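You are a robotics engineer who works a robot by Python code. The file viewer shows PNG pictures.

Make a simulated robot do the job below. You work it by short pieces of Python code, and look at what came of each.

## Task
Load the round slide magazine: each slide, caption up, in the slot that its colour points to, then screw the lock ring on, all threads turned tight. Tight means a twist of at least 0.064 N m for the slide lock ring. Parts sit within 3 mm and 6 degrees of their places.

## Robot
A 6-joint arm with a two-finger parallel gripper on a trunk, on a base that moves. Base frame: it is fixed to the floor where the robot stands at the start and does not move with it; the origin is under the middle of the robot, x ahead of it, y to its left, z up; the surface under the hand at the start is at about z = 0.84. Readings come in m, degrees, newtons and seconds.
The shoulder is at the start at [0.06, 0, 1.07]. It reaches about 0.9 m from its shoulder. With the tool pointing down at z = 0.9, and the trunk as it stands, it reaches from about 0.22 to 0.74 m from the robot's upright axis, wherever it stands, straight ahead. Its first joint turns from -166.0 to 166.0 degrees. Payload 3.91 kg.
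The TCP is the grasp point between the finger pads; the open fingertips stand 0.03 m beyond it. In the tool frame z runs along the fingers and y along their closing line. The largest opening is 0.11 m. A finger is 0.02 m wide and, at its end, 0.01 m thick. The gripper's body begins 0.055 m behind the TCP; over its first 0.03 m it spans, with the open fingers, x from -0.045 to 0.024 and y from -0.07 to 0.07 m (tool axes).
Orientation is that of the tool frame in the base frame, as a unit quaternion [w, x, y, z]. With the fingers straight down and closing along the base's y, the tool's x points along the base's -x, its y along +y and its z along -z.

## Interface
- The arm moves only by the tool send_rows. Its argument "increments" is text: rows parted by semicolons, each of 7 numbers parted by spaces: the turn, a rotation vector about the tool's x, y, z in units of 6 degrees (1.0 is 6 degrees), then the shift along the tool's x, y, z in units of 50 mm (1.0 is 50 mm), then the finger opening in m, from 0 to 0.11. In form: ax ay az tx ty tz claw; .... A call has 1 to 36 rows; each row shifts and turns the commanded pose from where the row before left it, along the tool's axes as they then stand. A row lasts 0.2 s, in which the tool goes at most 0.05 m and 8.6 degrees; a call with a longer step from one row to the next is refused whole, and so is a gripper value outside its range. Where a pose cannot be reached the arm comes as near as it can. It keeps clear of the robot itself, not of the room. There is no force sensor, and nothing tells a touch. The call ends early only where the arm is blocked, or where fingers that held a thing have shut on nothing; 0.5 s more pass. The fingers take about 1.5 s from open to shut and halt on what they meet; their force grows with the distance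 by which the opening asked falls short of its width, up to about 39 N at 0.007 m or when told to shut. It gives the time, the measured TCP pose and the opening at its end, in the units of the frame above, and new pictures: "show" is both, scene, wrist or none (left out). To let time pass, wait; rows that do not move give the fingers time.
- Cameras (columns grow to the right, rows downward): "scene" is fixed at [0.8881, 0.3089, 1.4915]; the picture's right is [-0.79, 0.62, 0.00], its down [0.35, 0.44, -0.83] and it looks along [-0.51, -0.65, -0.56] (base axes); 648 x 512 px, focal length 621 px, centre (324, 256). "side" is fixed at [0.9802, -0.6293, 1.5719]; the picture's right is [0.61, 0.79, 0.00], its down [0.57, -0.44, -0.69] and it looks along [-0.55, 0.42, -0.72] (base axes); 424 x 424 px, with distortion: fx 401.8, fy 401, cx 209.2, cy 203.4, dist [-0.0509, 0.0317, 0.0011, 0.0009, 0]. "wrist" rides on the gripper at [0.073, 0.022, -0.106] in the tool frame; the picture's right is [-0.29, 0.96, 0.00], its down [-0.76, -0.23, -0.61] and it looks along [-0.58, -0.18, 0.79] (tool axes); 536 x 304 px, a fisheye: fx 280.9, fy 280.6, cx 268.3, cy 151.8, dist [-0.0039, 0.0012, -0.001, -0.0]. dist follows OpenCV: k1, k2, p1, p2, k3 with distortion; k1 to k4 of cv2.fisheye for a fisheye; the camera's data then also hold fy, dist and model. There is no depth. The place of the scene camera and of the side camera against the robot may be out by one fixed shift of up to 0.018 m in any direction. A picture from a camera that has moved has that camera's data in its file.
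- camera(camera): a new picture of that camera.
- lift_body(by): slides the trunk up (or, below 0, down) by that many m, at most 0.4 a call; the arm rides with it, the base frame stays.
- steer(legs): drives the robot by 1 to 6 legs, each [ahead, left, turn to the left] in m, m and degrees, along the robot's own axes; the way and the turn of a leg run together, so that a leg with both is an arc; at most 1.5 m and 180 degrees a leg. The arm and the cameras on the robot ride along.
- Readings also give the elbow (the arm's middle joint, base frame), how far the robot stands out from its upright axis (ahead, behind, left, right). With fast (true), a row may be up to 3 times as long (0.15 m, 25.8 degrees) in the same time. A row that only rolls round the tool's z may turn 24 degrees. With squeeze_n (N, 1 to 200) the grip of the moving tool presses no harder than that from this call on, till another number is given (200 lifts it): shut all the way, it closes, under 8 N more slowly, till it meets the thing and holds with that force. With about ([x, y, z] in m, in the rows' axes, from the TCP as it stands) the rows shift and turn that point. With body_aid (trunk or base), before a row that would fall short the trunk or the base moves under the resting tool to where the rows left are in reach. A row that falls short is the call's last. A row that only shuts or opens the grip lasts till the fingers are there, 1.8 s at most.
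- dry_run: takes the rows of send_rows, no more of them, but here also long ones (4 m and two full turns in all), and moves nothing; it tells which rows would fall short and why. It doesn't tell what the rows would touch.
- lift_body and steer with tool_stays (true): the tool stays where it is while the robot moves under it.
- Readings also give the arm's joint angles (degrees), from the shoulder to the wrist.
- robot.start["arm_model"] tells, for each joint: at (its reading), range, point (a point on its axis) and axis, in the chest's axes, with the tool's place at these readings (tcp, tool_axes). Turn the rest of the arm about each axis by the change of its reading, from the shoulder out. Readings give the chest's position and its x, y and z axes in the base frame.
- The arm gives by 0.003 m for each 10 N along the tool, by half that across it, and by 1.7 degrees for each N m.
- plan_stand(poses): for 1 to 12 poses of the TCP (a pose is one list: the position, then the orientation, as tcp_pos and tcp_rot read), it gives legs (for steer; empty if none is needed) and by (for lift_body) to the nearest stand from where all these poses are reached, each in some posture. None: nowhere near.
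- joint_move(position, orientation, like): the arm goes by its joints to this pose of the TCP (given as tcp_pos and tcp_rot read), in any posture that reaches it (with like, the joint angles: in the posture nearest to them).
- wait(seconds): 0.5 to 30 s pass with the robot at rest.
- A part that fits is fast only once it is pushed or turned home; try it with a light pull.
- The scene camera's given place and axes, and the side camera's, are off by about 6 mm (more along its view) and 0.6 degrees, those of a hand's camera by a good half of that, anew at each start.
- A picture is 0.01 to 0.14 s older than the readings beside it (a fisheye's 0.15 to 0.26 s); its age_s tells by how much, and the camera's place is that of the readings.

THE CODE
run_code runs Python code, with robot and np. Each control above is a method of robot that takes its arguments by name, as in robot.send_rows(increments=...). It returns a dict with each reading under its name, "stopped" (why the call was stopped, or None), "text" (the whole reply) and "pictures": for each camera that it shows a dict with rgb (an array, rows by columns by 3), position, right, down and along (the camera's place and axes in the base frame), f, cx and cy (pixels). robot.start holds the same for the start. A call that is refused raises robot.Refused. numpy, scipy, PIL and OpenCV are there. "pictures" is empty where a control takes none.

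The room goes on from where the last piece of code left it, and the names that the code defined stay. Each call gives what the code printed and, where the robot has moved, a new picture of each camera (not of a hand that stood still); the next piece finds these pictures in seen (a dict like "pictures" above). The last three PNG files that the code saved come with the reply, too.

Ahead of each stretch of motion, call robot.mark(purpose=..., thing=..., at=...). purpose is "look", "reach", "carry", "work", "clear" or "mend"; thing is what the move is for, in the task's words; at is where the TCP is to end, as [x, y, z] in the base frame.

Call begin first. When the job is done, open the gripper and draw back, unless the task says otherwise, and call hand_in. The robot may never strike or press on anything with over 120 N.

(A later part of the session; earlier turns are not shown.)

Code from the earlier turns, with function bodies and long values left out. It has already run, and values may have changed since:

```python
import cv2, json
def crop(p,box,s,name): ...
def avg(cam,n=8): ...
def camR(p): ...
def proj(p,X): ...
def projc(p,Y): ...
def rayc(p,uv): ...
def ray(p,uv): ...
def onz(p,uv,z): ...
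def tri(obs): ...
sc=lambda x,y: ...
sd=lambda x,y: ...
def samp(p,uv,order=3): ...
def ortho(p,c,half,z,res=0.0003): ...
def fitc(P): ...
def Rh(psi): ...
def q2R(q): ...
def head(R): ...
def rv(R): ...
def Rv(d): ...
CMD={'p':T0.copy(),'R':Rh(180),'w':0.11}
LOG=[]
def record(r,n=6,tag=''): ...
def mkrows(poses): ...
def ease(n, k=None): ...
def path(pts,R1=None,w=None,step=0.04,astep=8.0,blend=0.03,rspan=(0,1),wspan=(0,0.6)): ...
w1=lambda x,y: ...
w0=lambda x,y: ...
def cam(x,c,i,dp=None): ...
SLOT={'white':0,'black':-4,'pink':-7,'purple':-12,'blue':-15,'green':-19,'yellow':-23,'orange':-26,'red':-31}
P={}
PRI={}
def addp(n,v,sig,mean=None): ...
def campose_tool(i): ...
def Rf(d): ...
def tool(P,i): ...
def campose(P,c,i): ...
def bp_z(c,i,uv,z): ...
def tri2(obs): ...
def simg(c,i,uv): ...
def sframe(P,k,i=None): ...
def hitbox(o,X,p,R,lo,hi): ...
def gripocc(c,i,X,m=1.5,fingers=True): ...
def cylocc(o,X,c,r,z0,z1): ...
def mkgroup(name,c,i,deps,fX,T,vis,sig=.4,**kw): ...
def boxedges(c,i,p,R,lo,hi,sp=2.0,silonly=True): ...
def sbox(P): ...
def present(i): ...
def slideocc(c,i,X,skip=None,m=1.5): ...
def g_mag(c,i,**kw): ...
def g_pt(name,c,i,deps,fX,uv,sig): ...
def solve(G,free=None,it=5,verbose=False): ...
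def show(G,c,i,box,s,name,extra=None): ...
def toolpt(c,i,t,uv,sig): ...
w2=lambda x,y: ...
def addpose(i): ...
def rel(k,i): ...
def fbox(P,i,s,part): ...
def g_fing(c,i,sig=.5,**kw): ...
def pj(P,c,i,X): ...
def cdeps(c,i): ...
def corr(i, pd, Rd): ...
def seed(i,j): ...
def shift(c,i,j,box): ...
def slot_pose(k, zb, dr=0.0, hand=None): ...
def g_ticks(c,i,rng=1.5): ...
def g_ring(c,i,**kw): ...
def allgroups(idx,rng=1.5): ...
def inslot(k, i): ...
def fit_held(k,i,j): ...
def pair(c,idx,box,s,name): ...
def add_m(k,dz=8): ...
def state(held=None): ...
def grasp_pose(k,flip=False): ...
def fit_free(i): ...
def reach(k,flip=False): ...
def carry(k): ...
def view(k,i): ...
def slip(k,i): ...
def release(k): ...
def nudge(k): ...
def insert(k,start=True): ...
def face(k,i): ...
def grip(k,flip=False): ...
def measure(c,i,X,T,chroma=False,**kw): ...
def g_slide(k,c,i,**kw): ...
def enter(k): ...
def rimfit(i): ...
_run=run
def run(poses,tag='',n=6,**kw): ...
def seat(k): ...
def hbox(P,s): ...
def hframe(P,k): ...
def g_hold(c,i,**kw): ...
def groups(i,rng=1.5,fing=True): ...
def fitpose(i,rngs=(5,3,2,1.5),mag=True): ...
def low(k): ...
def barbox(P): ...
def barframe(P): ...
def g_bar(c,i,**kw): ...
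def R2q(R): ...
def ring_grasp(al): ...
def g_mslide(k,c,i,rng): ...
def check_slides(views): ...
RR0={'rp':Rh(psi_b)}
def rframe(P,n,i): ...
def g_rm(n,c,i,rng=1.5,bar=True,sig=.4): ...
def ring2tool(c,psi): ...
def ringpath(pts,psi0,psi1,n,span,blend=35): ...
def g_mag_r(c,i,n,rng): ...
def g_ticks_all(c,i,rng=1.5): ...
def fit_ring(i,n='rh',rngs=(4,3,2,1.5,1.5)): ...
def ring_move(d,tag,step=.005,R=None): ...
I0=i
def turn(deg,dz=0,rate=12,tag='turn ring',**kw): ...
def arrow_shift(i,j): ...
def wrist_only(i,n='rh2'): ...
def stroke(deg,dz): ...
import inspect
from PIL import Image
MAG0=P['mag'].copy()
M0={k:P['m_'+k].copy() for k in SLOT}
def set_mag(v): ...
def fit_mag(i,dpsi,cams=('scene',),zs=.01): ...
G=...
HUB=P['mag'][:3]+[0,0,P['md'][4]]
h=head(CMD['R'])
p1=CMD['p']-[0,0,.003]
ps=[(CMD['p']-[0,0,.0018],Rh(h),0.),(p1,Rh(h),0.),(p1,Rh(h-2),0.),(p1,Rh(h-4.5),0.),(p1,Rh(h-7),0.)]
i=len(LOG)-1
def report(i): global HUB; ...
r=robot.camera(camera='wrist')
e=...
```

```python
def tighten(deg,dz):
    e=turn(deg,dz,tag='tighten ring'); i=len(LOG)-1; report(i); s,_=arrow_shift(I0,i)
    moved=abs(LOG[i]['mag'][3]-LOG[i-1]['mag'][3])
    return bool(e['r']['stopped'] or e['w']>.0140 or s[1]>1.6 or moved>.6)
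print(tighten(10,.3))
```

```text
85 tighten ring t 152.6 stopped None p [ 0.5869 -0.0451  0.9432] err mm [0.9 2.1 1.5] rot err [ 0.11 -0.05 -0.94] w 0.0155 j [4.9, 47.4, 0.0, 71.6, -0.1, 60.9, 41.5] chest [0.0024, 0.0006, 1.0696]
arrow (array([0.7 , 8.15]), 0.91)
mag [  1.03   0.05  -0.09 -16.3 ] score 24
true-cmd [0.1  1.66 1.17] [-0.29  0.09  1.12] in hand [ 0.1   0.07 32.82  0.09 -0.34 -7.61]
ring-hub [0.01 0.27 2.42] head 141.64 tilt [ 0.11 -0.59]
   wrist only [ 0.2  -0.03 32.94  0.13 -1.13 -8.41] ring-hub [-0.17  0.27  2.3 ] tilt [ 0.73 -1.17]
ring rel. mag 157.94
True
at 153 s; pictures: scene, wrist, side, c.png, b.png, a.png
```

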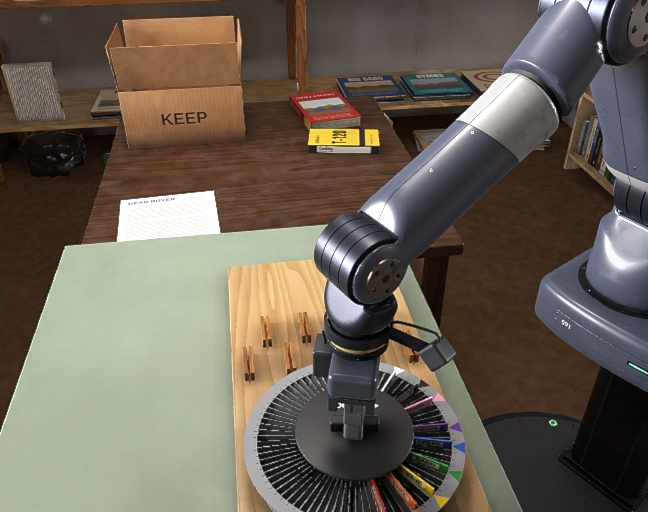

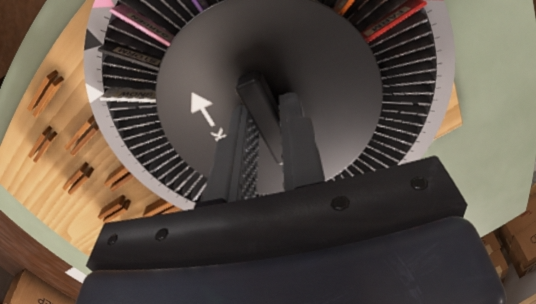

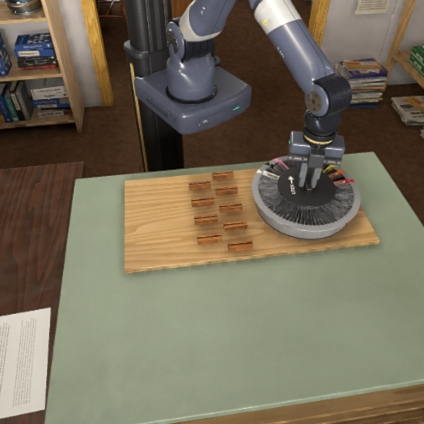

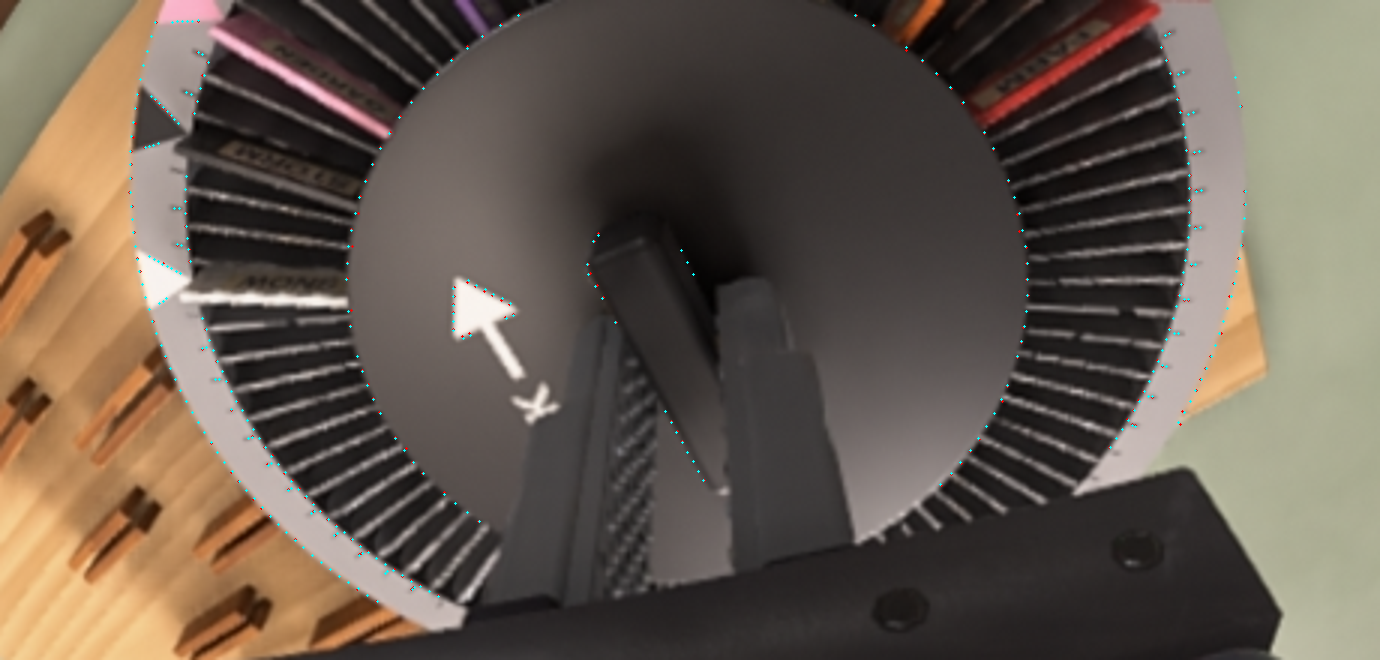

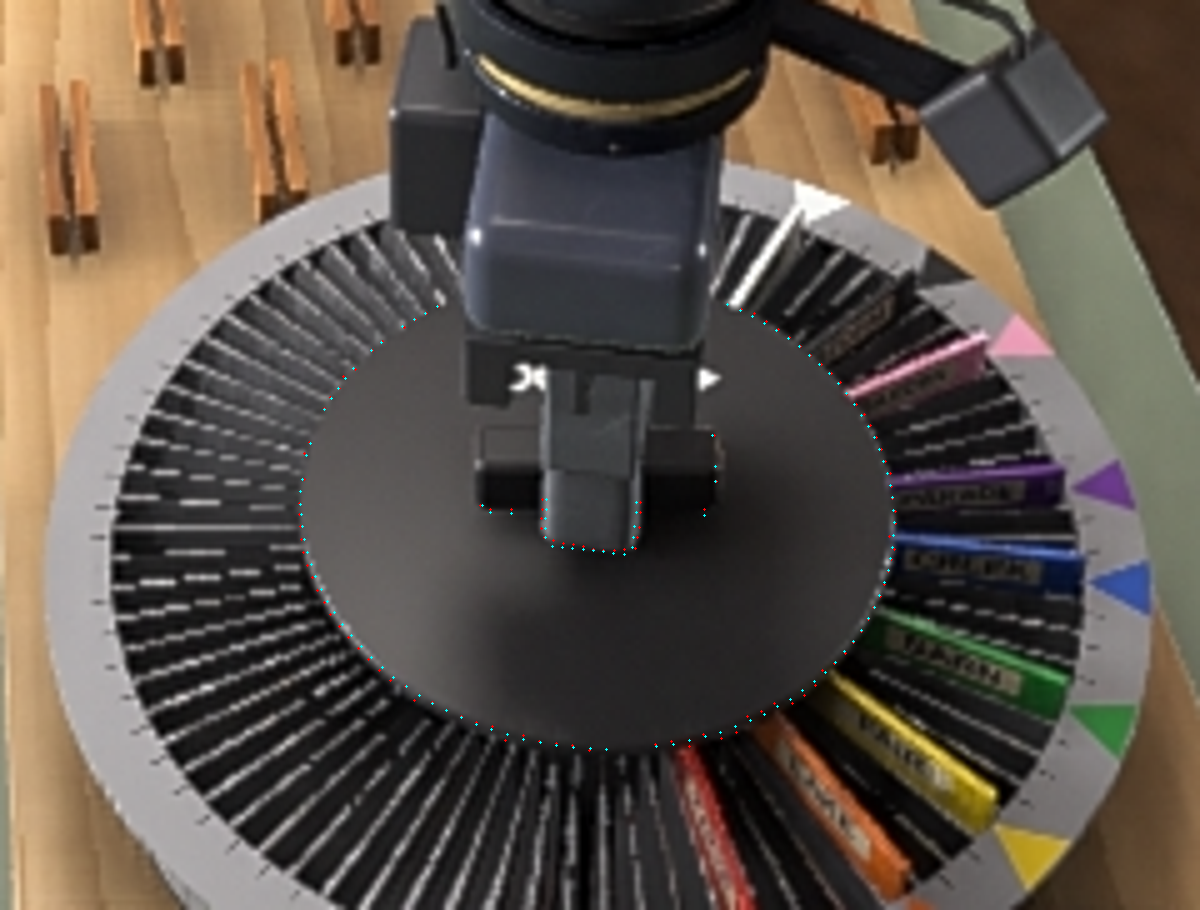

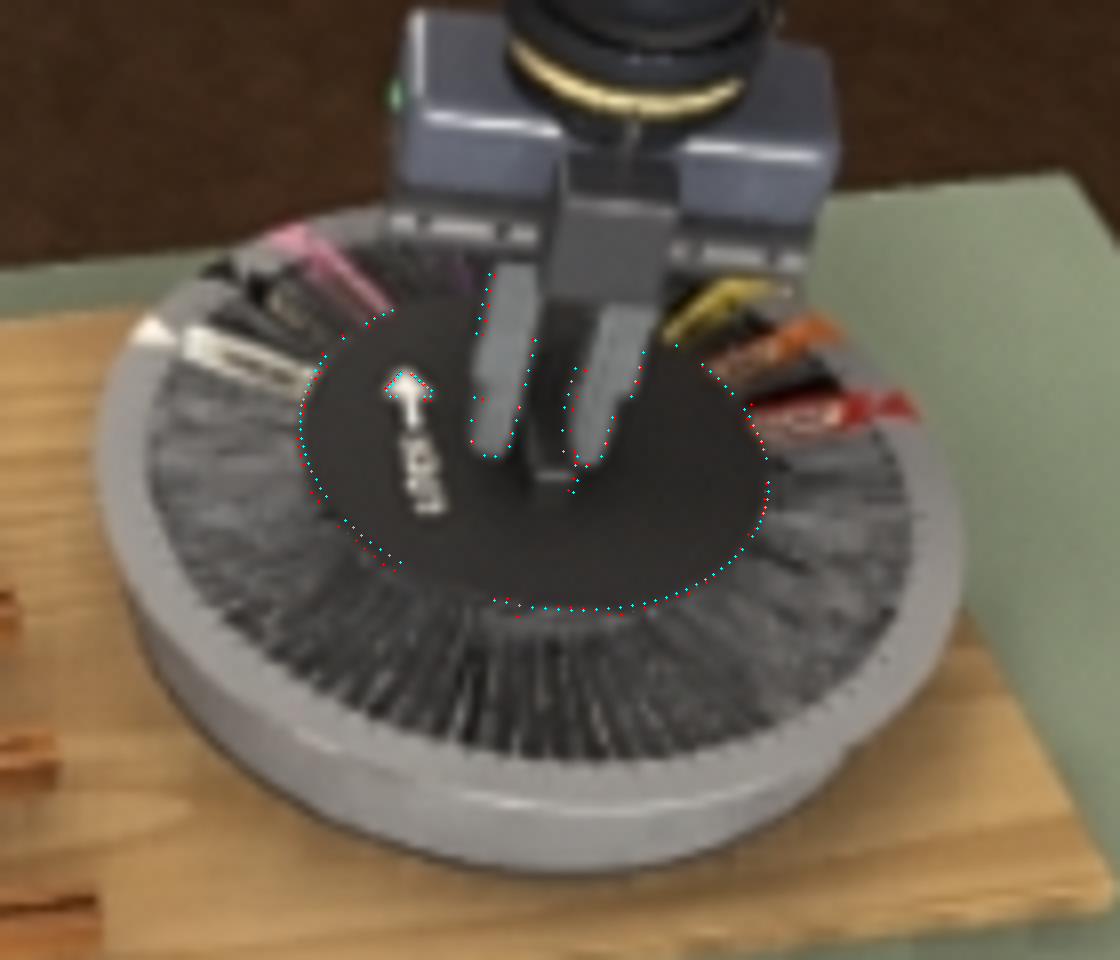

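```python
p0=CMD['p'].copy(); R0=CMD['R'].copy(); pe=np.array([0.53,-0.07,1.09])
robot.mark(purpose='clear',thing='lock ring',at=[float(v) for v in pe])
ps=[(p0,R0,.032)]+[(p,R,.032) for p,R,w in path([p0+[0,0,.06],pe],R0,.032)]
print(np.array([p for p,_,_ in ps]).round(4))
d=robot.dry_run(increments=mkrows(ps)[0]); print(d['text'])
e=_run(ps,'clear ring',4); e['present']=state(); seed(len(LOG)-1,len(LOG)-2)
i=len(LOG)-1
crop(e['scene'],(235,330,475,512),5,'b.png'); crop(e['side'],(240,130,380,250),8,'a.png')
Image.fromarray(e['wrist']['rgb']).resize((1340,760),Image.BICUBIC).save('c.png')
```

```text
[[ 0.586  -0.0472  0.9417]
 [ 0.586  -0.0472  0.95  ]
 [ 0.586  -0.0472  0.9665]
 [ 0.5842 -0.0479  0.9911]
 [ 0.5731 -0.0525  1.0218]
 [ 0.5559 -0.0594  1.0491]
 [ 0.543  -0.0647  1.0696]
 [ 0.5343 -0.0682  1.0832]
 [ 0.53   -0.07    1.09  ]]
every row is in reach
86 clear ring t 155.6 stopped None p [ 0.5305 -0.0666  1.0871] err mm [ 0.5  3.4 -2.9] rot err [0.26 0.01 0.18] w 0.032 j [8.2, 29.7, 0.0, 73.6, -0.2, 76.6, 39.2] chest [0.0009, -0.0, 1.0701]
at 156 s; pictures: scene, wrist, side, b.png, a.png, c.png
```

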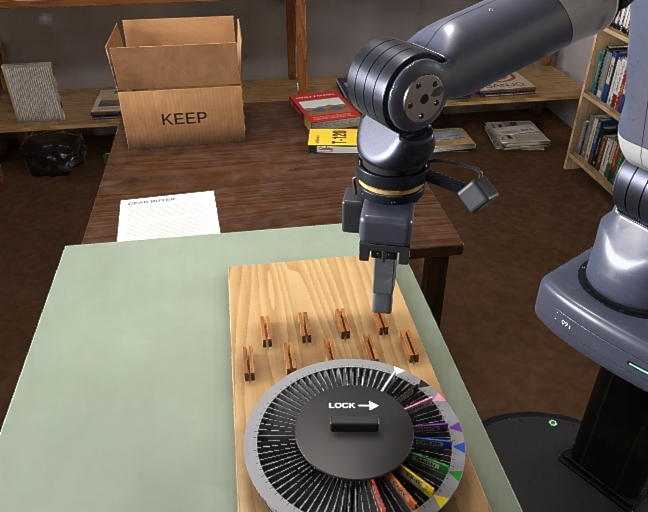

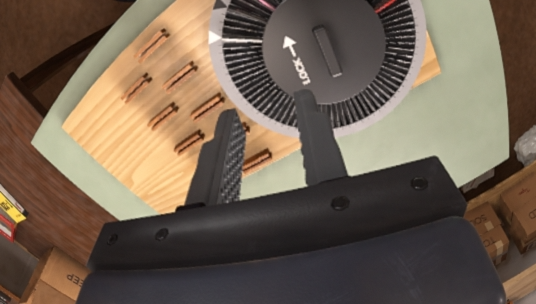

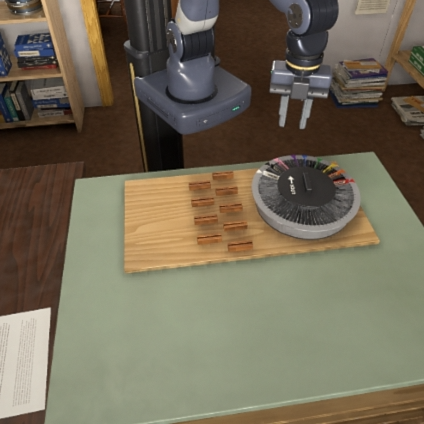

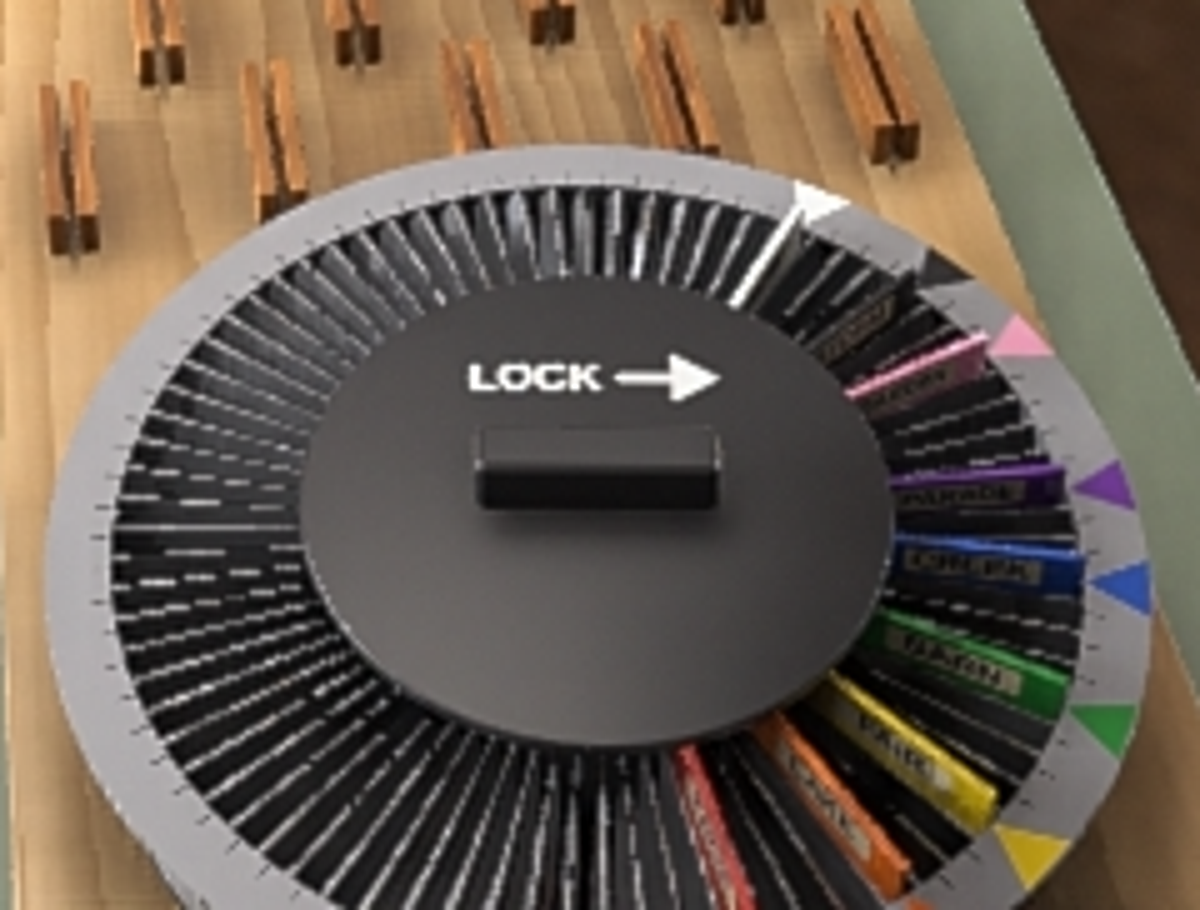

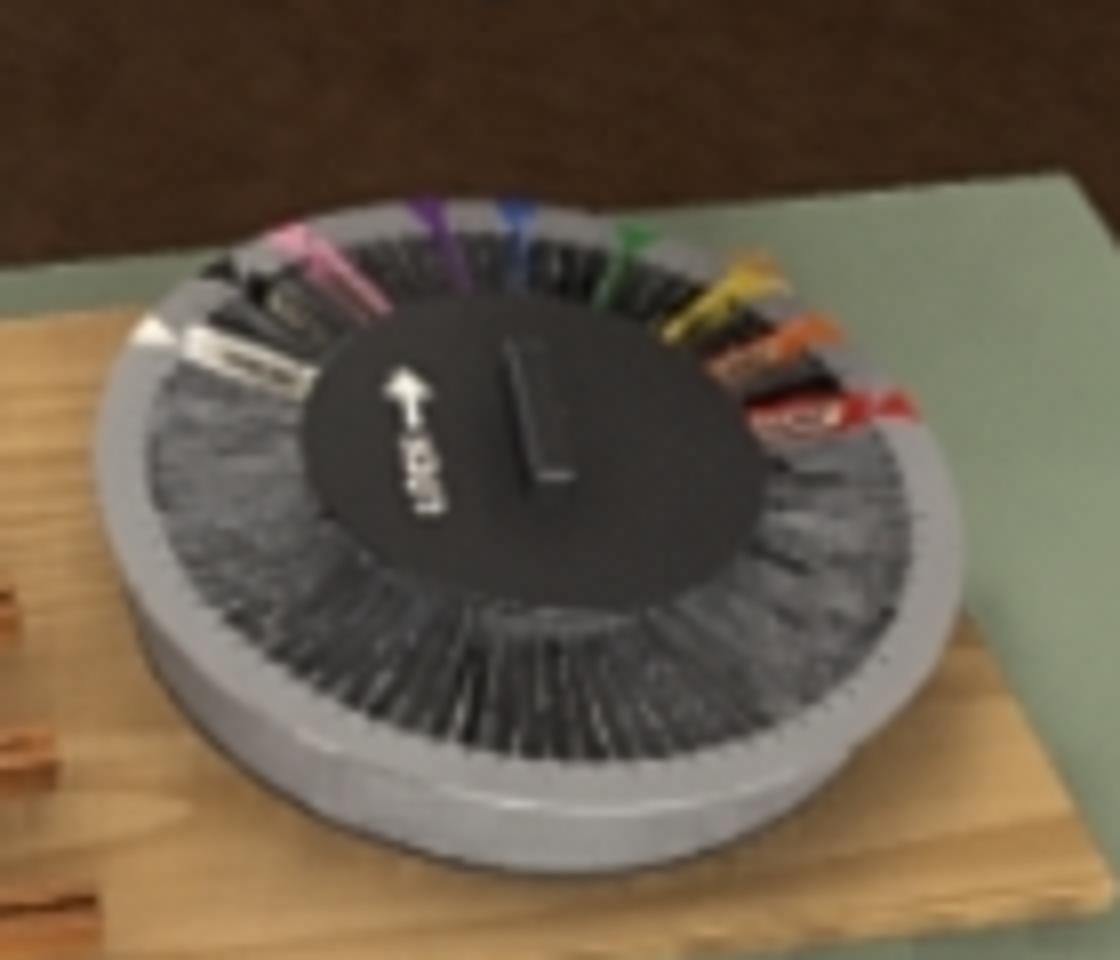

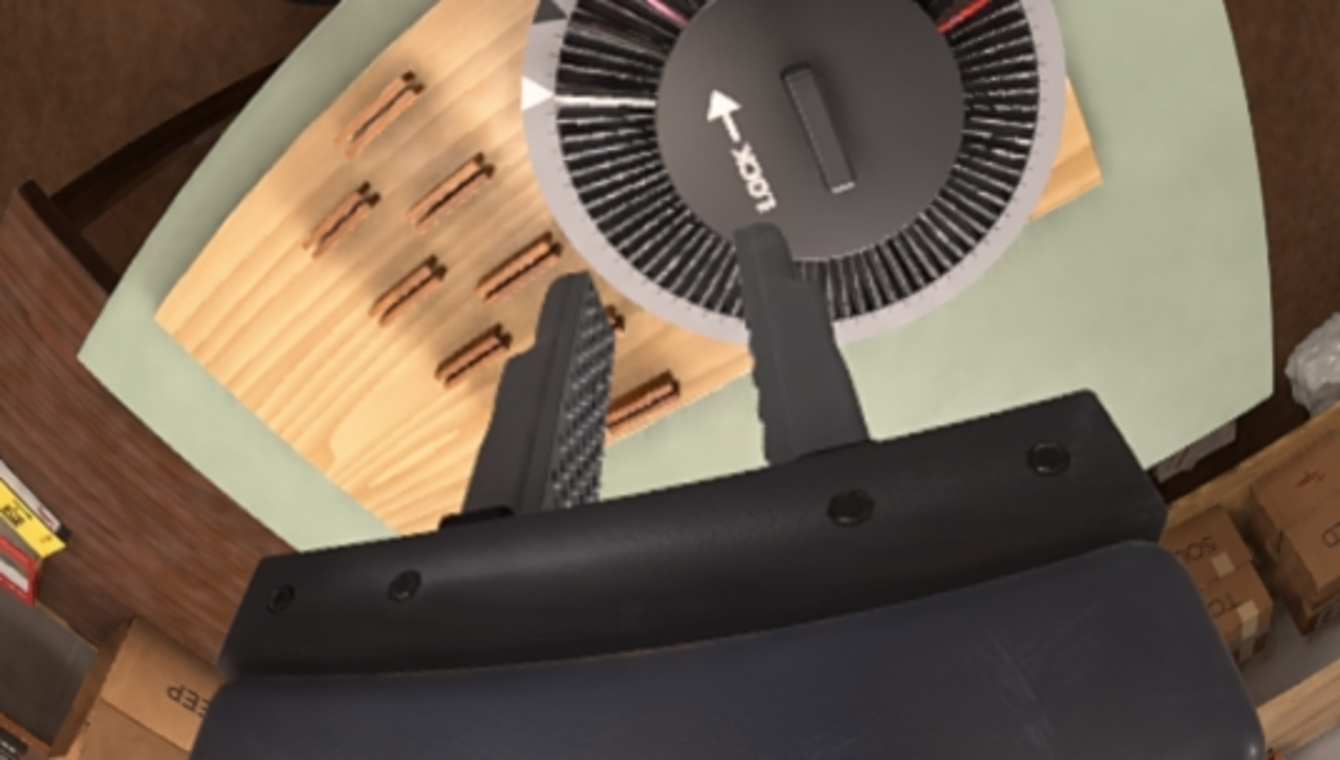

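```python
print('ring arrow 85->86 side',shift('side',85,86,(285,173,298,197)),' 84->85',shift('side',84,85,(285,173,298,197)))
print('arrow tip scene',shift('scene',85,86,(375,402,384,410)),'bar ends',shift('scene',85,86,(326,412,340,436)),shift('scene',85,86,(368,415,384,436)))
print('slides scene 85->86',shift('scene',85,86,(415,400,466,500)))
RR0['rfin']=LOG[85]['ring'][1]; P['rfin']=np.r_[LOG[85]['ring'][0],0,0,0.]; PRI['rfin']=(P['rfin'].copy(),np.array([3,3,3,2,2,5.]))
for rng in (2,1.5,1.5):
    G=g_rm('rfin','scene',86,rng)+g_rm('rfin','side',86,rng); solve(G,['rfin'],it=3)
for rng in (2.1,2.1):
    G=g_mag_r('scene',86,'rfin',rng)+g_mag_r('side',86,'rfin',rng); solve(G,['mag'],it=3)
set_mag(P['mag'].copy()); q,Q=rframe(P,'rfin',86)
print('mag moved',(P['mag']-MAG0).round(2),'ring-hub',(q-P['mag'][:3]-[0,0,P['md'][4]]).round(2),'head',round(head(Q),2),'tilt',np.degrees(Q[:2,2]).round(2))
# overlay of the ideal top edges of the slides
def overlay(c,i,box,s,name):
    im=np.array(Image.fromarray(LOG[i][c]['rgb']).crop(box).resize(((box[2]-box[0])*s,(box[3]-box[1])*s),Image.BICUBIC))
    for k in SLOT:
        a=np.radians(P['mag'][3]+4.5*SLOT[k]); X=np.array([P['mag'][:3]+[r*np.cos(a),r*np.sin(a),8.6] for r in np.linspace(72,110.5,6)])
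        for u in pj(P,c,i,X): cv2.circle(im,tuple(int(round(v)) for v in ((u+.5-box[:2])*s-.5)),2,(0,255,255),-1)
    Image.fromarray(im).save(name)
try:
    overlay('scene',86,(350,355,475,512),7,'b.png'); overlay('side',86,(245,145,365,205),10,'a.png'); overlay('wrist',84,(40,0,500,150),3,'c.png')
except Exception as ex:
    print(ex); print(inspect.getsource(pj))
check_slides([('scene',86),('side',86)])
```

```text
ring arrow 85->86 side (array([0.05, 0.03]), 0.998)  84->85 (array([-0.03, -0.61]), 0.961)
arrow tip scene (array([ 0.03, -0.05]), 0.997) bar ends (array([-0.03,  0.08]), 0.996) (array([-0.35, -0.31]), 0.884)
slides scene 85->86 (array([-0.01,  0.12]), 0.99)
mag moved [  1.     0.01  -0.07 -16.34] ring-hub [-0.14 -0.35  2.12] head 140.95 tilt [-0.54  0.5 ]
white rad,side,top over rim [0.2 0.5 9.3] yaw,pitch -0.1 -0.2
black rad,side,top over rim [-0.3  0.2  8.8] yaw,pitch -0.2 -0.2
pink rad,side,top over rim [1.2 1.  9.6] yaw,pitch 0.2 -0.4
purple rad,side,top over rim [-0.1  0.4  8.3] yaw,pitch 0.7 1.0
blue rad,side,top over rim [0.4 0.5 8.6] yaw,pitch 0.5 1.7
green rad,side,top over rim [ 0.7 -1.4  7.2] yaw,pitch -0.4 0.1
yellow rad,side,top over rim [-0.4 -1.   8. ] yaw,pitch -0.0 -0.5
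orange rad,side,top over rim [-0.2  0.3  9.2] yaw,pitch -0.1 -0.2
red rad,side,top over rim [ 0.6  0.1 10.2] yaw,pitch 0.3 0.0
at 156 s; pictures: b.png, a.png, c.png
```

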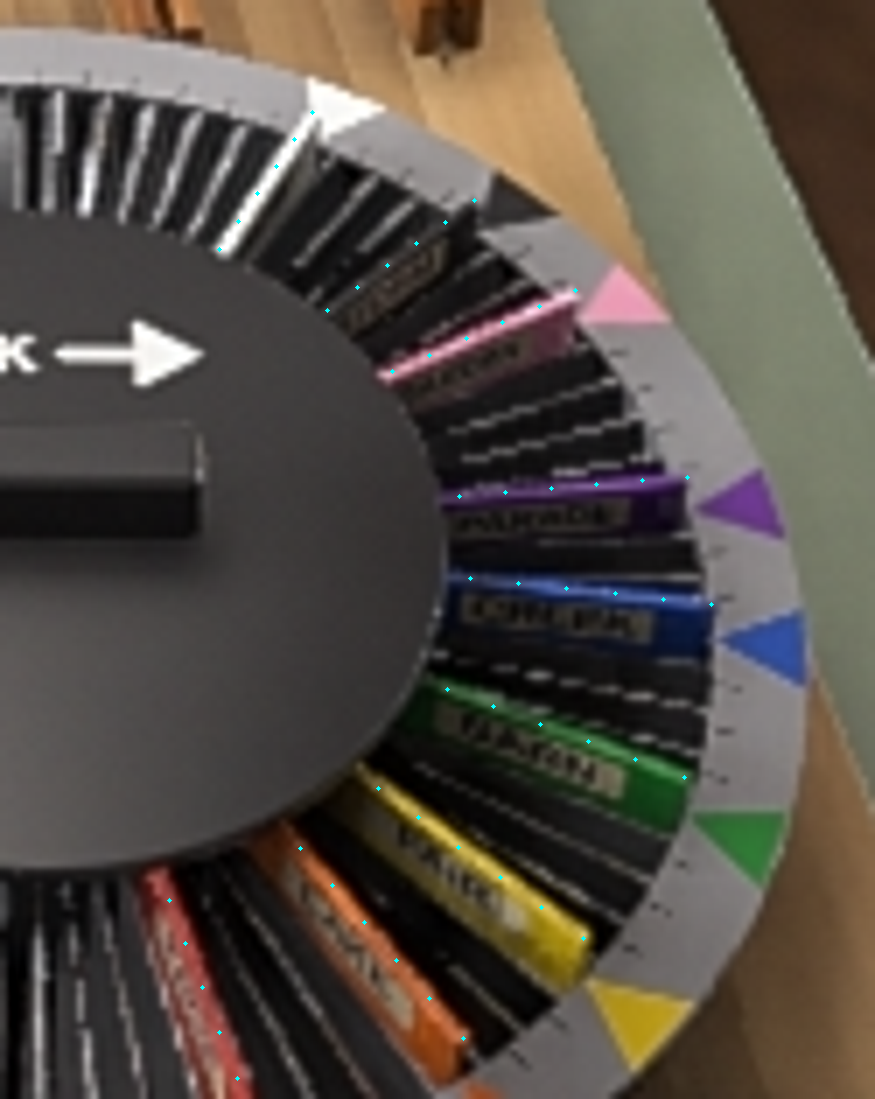

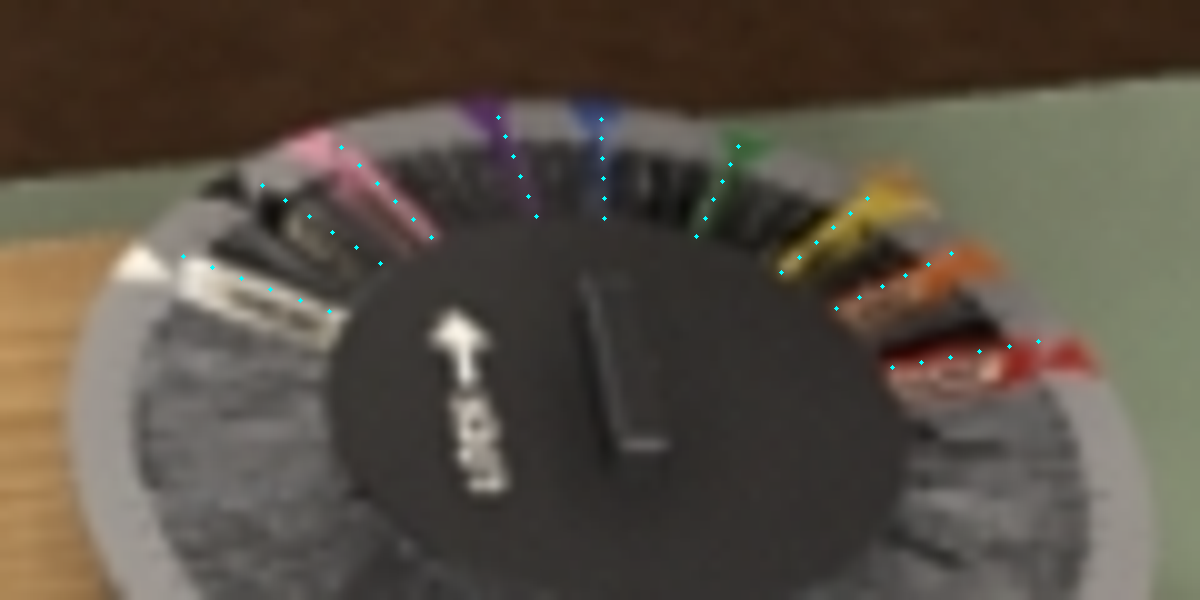

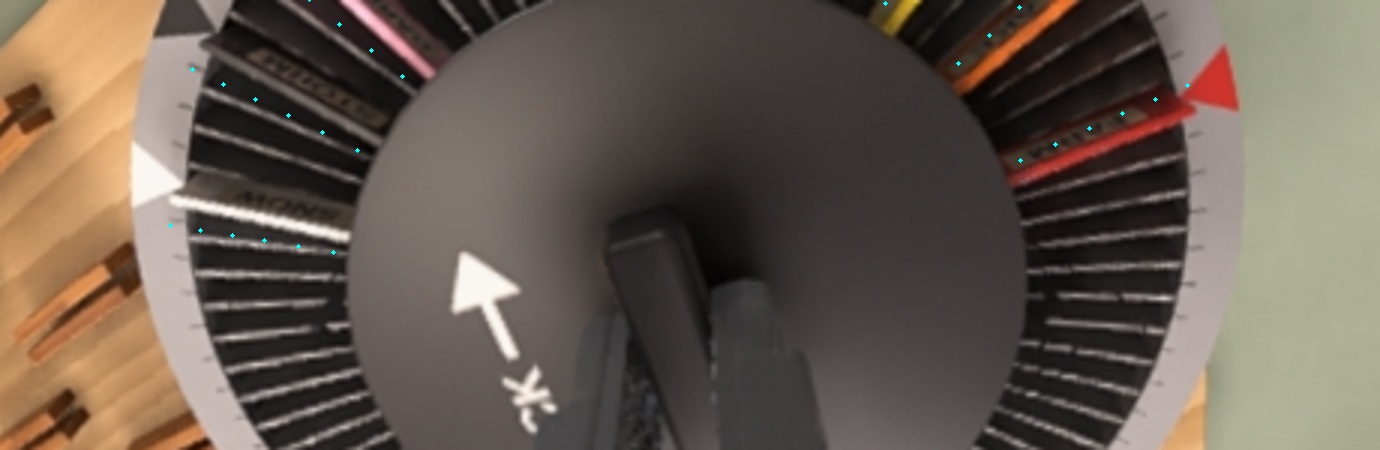

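Request:
hand_in()

```text
Handed in.
```

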